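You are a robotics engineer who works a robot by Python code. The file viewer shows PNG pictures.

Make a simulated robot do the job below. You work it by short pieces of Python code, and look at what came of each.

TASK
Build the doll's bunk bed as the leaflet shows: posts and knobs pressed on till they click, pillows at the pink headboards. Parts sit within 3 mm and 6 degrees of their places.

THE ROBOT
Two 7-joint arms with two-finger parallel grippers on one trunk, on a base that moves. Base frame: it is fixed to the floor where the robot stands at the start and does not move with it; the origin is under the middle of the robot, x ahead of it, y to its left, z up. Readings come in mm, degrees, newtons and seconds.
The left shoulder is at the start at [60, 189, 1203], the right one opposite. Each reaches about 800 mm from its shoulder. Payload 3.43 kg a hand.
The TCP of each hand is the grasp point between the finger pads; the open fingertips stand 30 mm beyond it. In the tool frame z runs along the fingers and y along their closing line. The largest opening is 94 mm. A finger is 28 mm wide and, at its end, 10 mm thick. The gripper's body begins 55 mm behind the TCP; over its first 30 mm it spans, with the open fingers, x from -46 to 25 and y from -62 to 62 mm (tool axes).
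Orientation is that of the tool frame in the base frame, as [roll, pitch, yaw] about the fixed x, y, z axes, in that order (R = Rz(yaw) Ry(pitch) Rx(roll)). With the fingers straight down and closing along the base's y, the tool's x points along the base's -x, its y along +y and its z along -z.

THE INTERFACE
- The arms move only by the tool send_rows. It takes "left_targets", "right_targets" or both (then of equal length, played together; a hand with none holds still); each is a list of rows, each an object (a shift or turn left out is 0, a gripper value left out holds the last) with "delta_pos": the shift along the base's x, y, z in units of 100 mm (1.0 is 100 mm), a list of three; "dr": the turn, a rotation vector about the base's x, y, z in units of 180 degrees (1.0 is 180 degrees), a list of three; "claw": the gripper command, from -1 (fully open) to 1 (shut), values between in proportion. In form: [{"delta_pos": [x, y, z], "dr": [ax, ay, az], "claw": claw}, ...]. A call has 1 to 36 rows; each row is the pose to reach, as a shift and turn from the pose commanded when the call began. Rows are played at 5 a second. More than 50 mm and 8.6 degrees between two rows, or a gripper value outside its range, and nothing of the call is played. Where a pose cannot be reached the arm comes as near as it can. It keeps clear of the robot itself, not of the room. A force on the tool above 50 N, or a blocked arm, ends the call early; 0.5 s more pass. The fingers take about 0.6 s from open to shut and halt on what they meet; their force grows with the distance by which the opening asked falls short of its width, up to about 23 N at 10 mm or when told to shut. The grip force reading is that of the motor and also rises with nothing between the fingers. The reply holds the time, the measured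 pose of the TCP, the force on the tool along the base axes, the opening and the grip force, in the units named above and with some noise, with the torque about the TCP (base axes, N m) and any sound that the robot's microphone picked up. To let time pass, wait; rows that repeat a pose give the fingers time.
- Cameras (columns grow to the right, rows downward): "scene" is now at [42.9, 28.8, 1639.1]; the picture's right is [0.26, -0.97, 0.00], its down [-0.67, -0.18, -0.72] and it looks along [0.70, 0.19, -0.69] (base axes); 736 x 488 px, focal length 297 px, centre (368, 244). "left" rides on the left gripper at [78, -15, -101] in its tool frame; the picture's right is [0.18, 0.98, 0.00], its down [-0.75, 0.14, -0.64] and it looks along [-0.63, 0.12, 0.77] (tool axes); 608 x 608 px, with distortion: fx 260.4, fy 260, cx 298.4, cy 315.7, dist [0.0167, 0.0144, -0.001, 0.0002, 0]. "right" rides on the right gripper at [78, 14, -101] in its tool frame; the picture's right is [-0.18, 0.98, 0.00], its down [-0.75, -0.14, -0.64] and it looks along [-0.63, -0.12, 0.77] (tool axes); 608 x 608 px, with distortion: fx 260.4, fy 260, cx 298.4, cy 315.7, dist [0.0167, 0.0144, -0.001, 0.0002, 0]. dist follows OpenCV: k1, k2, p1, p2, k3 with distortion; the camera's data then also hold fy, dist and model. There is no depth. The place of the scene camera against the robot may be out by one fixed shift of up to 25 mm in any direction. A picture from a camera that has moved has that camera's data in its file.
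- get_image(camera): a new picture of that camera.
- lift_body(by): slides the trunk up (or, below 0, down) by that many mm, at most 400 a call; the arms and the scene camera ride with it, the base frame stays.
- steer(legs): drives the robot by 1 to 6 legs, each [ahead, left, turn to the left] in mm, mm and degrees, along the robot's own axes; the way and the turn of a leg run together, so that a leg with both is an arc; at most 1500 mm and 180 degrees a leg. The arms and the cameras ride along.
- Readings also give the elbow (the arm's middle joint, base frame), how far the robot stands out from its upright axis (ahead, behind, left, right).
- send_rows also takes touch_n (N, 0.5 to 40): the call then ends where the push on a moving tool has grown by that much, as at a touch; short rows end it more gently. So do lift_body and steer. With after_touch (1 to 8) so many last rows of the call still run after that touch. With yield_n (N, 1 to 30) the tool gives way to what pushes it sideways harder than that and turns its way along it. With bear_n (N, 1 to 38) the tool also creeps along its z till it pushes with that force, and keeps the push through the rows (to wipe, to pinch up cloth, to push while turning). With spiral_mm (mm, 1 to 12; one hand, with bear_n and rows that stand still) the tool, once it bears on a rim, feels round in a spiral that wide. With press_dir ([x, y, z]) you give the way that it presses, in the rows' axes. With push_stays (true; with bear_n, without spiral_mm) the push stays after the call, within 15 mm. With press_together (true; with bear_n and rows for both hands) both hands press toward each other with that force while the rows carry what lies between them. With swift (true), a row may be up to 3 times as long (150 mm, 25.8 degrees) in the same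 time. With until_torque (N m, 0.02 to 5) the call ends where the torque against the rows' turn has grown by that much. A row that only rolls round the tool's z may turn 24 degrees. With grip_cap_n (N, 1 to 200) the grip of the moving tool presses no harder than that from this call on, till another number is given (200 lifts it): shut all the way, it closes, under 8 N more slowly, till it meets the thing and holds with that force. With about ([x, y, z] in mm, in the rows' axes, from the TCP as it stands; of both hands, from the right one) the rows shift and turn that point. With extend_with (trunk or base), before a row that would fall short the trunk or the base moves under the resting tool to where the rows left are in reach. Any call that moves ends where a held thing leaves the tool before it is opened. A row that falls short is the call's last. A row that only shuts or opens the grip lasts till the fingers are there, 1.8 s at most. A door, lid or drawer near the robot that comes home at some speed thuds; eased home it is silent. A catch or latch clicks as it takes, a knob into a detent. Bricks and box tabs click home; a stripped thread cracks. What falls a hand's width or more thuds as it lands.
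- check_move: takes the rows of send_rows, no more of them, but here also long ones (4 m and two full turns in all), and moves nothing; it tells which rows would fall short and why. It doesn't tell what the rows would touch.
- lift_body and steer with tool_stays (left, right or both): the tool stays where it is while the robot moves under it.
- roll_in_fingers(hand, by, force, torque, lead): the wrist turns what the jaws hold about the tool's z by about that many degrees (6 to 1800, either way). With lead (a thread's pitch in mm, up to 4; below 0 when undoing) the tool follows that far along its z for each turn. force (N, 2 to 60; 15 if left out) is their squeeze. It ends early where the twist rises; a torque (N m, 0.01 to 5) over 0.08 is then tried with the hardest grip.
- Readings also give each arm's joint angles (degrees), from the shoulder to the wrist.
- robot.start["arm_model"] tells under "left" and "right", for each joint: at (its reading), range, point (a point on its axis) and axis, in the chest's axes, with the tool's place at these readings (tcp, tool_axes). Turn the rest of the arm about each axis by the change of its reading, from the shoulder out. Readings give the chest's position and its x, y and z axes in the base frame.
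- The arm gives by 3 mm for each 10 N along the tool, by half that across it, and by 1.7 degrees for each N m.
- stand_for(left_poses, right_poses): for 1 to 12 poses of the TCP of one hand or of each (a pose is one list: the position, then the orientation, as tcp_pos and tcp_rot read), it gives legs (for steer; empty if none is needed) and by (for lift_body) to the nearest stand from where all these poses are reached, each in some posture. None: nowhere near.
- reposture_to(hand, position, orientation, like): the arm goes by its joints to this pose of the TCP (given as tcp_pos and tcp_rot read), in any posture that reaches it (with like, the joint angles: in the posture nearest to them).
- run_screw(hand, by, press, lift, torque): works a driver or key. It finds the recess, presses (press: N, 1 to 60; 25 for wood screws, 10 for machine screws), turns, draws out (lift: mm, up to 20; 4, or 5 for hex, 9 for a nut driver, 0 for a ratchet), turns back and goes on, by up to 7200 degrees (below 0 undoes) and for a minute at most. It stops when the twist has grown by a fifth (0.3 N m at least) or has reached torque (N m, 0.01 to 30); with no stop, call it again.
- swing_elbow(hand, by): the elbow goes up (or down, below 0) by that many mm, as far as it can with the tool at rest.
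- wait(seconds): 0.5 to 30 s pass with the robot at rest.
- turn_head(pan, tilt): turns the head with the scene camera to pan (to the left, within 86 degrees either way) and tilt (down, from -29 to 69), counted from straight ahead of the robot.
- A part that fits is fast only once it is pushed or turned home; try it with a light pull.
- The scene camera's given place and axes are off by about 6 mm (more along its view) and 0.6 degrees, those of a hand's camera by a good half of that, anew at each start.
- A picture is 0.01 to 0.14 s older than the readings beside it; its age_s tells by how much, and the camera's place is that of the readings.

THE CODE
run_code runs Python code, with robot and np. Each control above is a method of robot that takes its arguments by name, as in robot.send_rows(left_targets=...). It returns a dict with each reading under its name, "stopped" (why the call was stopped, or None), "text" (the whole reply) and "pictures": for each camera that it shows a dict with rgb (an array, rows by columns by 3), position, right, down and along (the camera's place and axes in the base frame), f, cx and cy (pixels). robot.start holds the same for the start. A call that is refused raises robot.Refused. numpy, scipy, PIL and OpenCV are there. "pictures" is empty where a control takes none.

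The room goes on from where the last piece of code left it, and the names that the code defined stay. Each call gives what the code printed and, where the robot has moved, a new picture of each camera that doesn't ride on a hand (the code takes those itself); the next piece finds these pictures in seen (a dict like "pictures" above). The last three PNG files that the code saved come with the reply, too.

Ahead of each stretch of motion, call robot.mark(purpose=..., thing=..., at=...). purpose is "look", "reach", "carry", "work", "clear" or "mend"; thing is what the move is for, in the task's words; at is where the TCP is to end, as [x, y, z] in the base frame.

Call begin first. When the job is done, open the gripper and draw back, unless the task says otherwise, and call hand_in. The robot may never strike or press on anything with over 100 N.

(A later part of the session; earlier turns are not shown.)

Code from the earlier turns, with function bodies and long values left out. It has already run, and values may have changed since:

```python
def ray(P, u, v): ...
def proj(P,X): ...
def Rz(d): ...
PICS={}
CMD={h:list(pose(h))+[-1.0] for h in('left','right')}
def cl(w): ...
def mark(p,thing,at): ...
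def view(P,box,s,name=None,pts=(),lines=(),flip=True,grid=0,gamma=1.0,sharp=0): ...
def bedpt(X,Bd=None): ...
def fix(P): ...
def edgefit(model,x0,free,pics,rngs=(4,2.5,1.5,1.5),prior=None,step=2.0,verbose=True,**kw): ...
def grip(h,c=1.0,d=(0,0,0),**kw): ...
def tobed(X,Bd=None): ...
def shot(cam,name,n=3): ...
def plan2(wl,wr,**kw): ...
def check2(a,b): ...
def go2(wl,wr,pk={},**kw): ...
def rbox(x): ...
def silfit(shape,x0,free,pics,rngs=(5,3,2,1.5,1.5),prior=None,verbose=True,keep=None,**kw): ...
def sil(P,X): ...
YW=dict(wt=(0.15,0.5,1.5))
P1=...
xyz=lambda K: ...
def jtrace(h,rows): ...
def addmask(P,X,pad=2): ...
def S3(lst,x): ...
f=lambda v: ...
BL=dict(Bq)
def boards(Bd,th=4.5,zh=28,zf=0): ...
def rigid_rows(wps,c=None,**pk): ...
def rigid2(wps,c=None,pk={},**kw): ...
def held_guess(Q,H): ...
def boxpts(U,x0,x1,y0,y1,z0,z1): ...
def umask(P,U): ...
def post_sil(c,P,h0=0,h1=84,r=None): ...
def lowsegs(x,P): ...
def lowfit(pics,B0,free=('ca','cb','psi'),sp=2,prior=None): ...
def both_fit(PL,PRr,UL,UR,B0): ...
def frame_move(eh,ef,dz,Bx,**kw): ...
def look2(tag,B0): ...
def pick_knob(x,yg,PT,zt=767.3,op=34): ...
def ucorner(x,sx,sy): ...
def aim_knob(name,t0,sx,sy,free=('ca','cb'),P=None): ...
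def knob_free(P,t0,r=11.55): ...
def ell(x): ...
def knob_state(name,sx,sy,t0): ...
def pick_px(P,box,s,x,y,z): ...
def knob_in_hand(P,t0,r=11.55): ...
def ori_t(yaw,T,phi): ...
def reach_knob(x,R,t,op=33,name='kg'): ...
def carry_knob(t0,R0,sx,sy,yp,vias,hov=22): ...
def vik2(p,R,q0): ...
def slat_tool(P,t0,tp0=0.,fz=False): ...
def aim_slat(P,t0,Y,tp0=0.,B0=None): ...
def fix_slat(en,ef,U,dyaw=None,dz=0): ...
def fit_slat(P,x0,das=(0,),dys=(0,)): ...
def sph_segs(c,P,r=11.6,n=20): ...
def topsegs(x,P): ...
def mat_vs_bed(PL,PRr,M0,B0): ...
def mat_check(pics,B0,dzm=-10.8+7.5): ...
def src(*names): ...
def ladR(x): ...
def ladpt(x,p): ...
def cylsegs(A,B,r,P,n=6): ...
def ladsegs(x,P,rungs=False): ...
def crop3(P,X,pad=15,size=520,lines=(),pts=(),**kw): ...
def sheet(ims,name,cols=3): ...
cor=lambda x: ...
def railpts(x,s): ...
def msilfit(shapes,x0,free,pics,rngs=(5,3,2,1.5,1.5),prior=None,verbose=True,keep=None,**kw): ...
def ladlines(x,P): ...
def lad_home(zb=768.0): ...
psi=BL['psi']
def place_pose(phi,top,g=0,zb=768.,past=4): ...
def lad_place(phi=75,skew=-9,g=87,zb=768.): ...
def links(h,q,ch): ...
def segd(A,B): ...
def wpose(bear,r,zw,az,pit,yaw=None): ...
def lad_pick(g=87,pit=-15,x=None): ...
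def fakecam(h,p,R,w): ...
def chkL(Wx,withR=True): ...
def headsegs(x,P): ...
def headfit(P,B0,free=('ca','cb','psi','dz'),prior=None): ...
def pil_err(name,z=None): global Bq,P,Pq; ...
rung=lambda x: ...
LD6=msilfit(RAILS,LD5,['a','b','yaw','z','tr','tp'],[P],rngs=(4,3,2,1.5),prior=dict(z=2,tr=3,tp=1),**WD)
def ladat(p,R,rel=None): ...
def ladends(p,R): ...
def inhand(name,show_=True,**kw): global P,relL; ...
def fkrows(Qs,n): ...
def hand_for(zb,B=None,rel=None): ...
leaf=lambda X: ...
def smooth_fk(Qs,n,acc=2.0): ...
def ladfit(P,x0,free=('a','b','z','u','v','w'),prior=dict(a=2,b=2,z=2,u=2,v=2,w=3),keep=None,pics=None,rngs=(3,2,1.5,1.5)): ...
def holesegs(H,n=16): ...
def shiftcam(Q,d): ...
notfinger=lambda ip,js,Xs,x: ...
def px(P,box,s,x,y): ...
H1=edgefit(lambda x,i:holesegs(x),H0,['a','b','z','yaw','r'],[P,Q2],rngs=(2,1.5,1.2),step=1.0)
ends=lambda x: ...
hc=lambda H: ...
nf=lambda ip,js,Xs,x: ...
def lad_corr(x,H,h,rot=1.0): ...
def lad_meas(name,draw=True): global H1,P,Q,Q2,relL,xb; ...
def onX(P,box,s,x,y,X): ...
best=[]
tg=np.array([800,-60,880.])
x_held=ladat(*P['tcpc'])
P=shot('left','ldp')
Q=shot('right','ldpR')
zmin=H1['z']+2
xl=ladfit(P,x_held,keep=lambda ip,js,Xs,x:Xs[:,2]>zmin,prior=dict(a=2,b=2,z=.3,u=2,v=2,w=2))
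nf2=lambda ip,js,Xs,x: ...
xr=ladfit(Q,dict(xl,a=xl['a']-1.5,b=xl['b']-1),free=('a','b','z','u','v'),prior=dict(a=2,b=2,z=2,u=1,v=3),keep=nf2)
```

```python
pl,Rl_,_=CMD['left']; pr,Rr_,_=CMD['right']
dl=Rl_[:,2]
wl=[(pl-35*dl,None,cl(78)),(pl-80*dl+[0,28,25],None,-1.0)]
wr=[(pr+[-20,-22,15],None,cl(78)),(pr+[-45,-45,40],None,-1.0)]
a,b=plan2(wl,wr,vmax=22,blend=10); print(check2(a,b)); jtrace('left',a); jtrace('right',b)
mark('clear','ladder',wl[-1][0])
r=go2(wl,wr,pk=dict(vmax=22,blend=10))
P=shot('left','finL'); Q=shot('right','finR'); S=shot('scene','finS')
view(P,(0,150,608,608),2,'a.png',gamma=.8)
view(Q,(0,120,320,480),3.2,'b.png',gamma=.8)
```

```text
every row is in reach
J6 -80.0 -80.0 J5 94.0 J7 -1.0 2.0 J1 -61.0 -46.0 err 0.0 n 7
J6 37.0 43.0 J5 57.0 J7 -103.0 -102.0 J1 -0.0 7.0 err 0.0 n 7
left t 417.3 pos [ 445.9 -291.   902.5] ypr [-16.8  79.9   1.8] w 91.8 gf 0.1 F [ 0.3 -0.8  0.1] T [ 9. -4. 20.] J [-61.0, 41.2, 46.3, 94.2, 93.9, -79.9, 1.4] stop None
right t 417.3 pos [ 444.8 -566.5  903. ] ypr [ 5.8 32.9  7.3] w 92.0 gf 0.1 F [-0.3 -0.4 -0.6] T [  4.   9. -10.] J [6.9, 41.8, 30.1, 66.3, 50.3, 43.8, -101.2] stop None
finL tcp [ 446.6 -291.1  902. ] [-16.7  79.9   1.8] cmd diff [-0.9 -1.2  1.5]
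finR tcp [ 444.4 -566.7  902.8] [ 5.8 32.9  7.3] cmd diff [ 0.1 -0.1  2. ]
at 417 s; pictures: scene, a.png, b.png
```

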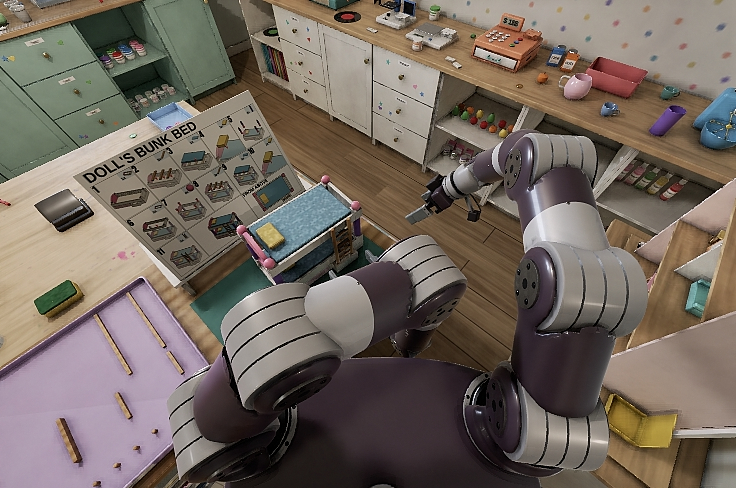

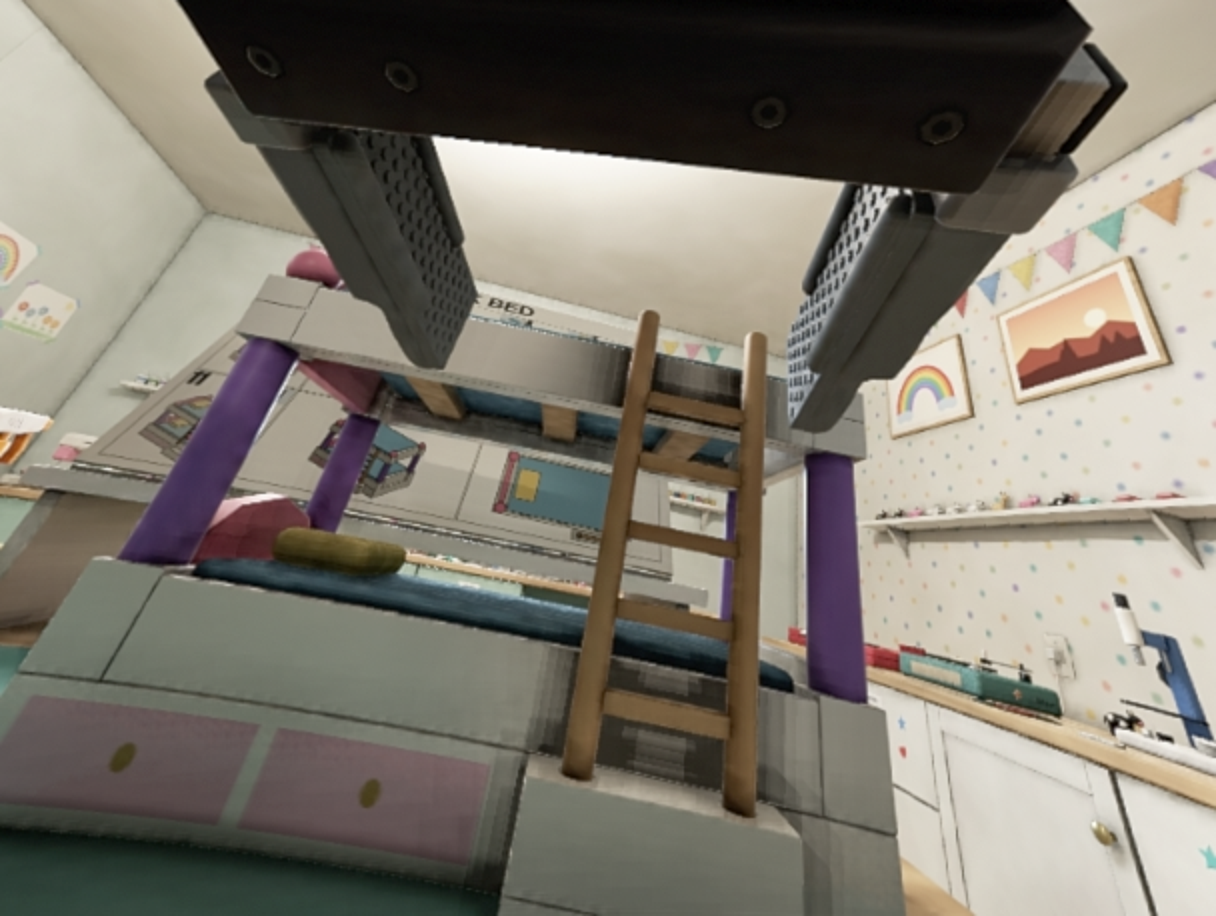

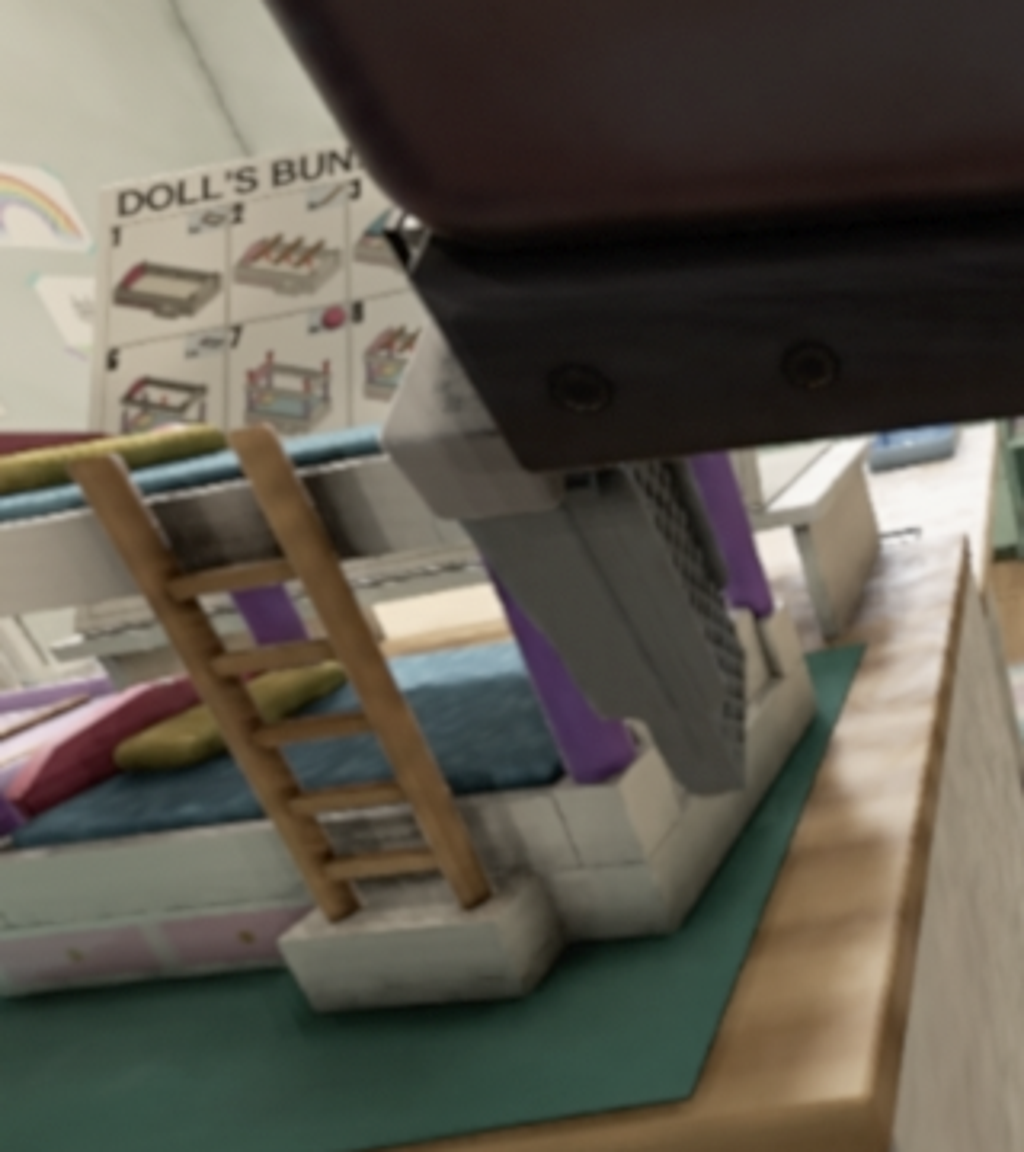

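```python
Rl=Rz(psi)@np.array([[0,0,-1.],[0,1,0],[1,0,0]])
x0=dict(LD6,**dict(zip('abz',xyz(H1)+[-1,0,68])),R=Rl)
kp=lambda ip,js,Xs,x:Xs[:,2]>x['z']-65
xl=ladfit(P,x0,keep=kp,prior=dict(a=3,b=3,z=2,u=3,v=3,w=2),rngs=(4,3,2,1.5))
xr=ladfit(Q,x0,keep=kp,prior=dict(a=3,b=3,z=2,u=3,v=3,w=2),rngs=(4,3,2,1.5))
for x in(xl,xr): print('lean',np.degrees(x['R'][:,0]@Rz(psi))[:2].round(2).tolist(),(ends(x)-hc(H1))@Rz(psi))
# bed pose in each picture, from posts, rails and block
def front(x,P_):
    S=[]
    for sx,sy in([(-1,1),(-1,-1),(1,1)] if P_['cam']=='left' else [(1,-1)]):
        S+=cylsegs(bedpt([sx*63,sy*128,x['zt']+x['dz']+8],x),bedpt([sx*63,sy*128,x['zt']+x['dz']+(50 if sx>0 else 75)],x),x['pr'],P_,2)
    L=[((-75,y,x['zr']),(-75,y+45,x['zr'])) for y in(-25,20,65)]+[((-75,y,x['zr']-29),(-75,y+45,x['zr']-29)) for y in(-10,35,80)]+[((-75,116,792),(-75,116,815)),((-75,-116,792),(-75,-116,815)),((-75,-140,765),(-75,-140,815))]
    return S+S3(L,x)
Bf=edgefit(lambda x,i:front(x,P),dict(BL,dz=3.,pr=9.,ca=BL['ca']+1.5),['ca','cb','psi','dz','pr'],[P],rngs=(4,3,2,1.5),step=1.5)
Bg=edgefit(lambda x,i:front(x,Q),dict(BL,dz=1.5,pr=Bf['pr']),['ca','cb','dz'],[Q],rngs=(3,2,1.5),step=1.5,prior=dict(ca=2,cb=2,dz=2))
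c=bedpt([0,85,828.5+Bf['dz']],Bf)
Qs=shiftcam(Q,np.array([Bg['ca']-Bf['ca'],Bg['cb']-Bf['cb'],Bg['dz']-Bf['dz']]))
Qs=addmask(addmask(Qs,railpts(xl,1),3),railpts(xl,-1),3)
Pl=silfit(rbox,dict(P1,a=c[0],b=c[1],z=c[2],yaw=Bf['psi']),['a','b','z'],[P,Qs],rngs=(3,2,1.5),**YW)
print('lower pillow',tobed(xyz(Pl),Bf)); print('ladder',tobed(xyz(xl),Bf))
sl=[[bedpt([X,Y+s*10,Bf['zl']+115+Bf['dz']-3.5],Bf) for X,s in[(-58,-1),(58,-1),(58,1),(-58,1)]] for Y in(-75,0,75)]
view(P,(30,280,470,608),2.8,'a.png',gamma=.75,lines=[sil(P,rbox(Pl))]+ladlines(xl,P)+[np.array(s) for s in front(Bf,P)]+sl)
view(Qs,(0,230,280,450),4,'b.png',gamma=.75,lines=[sil(Qs,rbox(Pl))]+ladlines(xl,Qs))
view(S,(200,150,400,320),6,'c.png',flip=False)
```

```text
{'a': 544.56, 'b': -345.97, 'z': 858.44, 'u': 0.08, 'v': -0.07, 'w': 2.69} n 634 med 0.15 [0.2, 0.1]
{'a': 549.59, 'b': -341.57, 'z': 860.04, 'u': -0.1, 'v': 0.08, 'w': 0.94} n 314 med 0.13 [0.1, 0.1]
lean [-0.07, 0.08] [[ -4.5  -0.7 -23.1]
 [ -2.2  -0.7 -23. ]]
lean [0.08, -0.1] [[  0.5   4.6 -21.4]
 [  1.3   4.6 -21.5]]
{'ca': 638.5, 'cb': -297.41, 'psi': -7.28, 'dz': 3.25, 'pr': 9.83} n 407 med 0.15
{'ca': 634.97, 'cb': -297.6, 'dz': 1.53} n 125 med 0.13
{'a': 649.13, 'b': -213.26, 'z': 833.27} n 129 med 0.5
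lower pillow [ -0.1  84.8 833.3]
ladder [-87.  -60.1 858.4]
at 417 s; pictures: a.png, b.png, c.png
```

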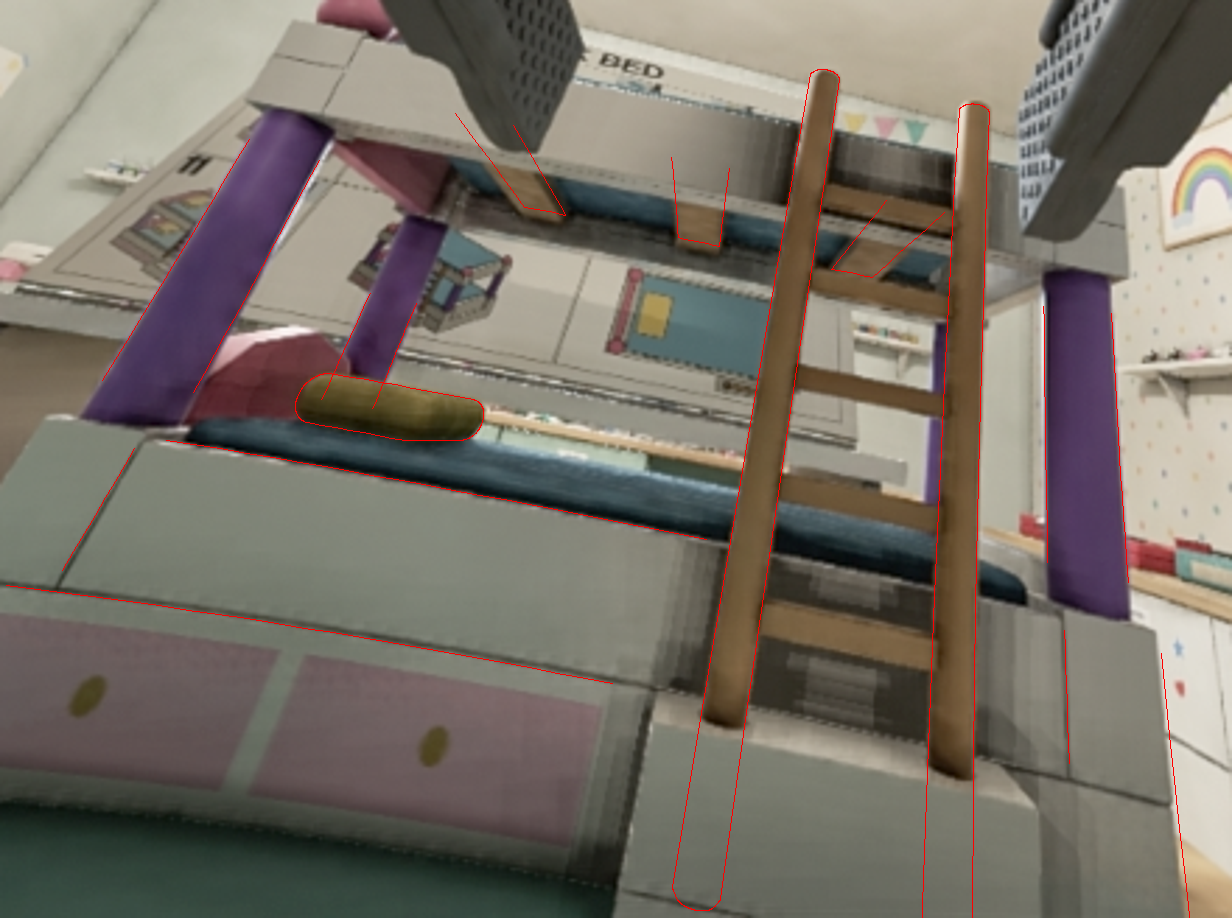

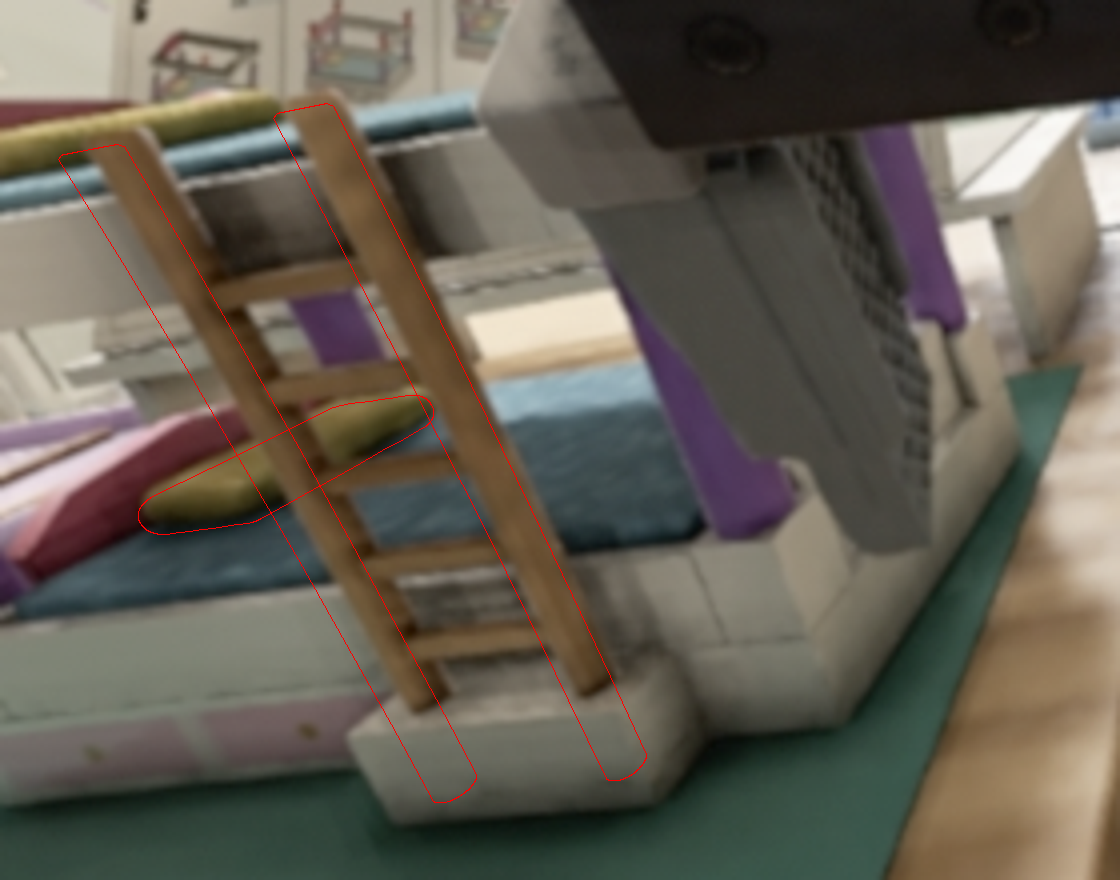

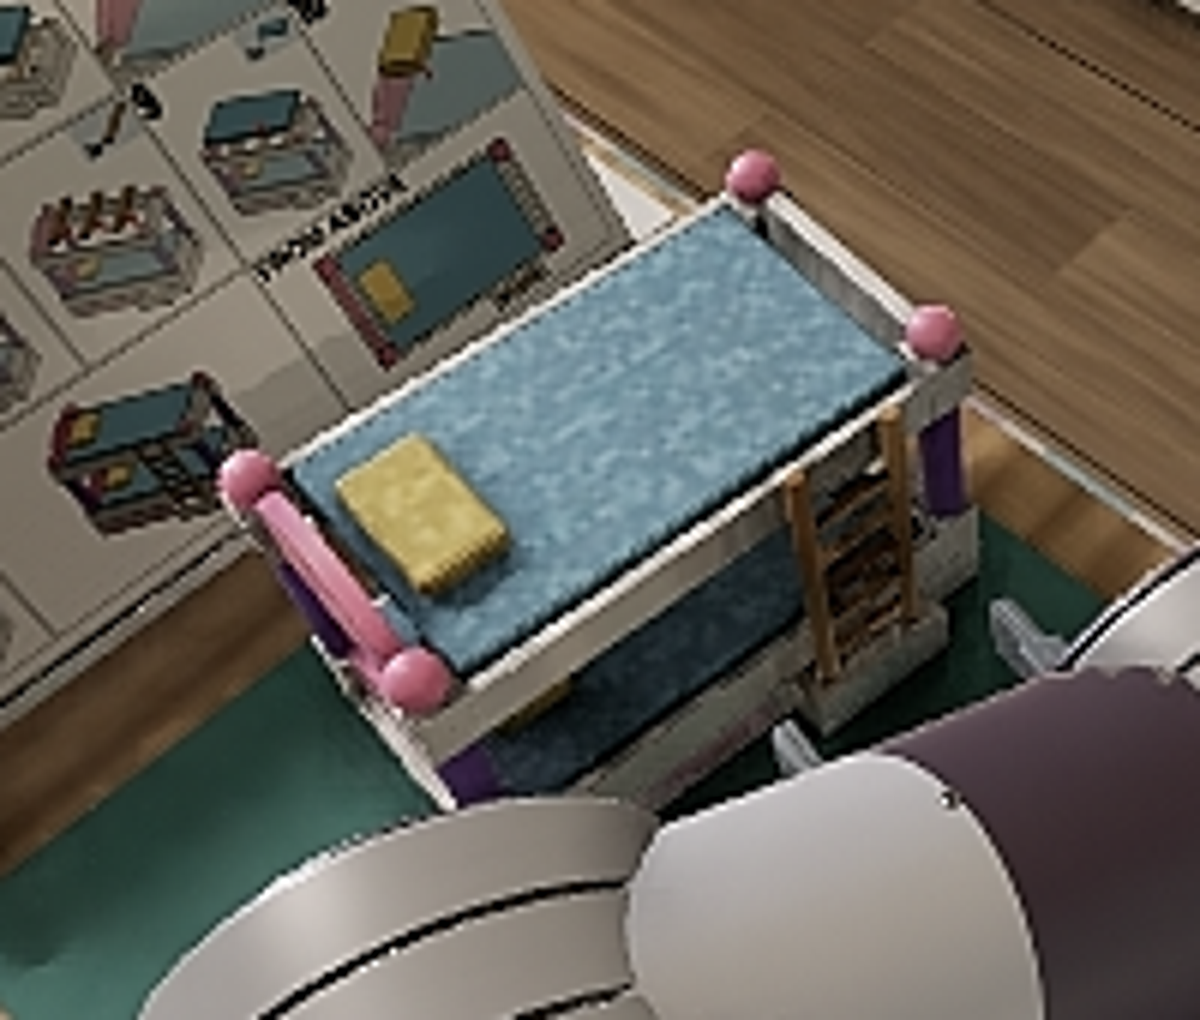

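Request:
hand_in()

```text
Handed in.
```

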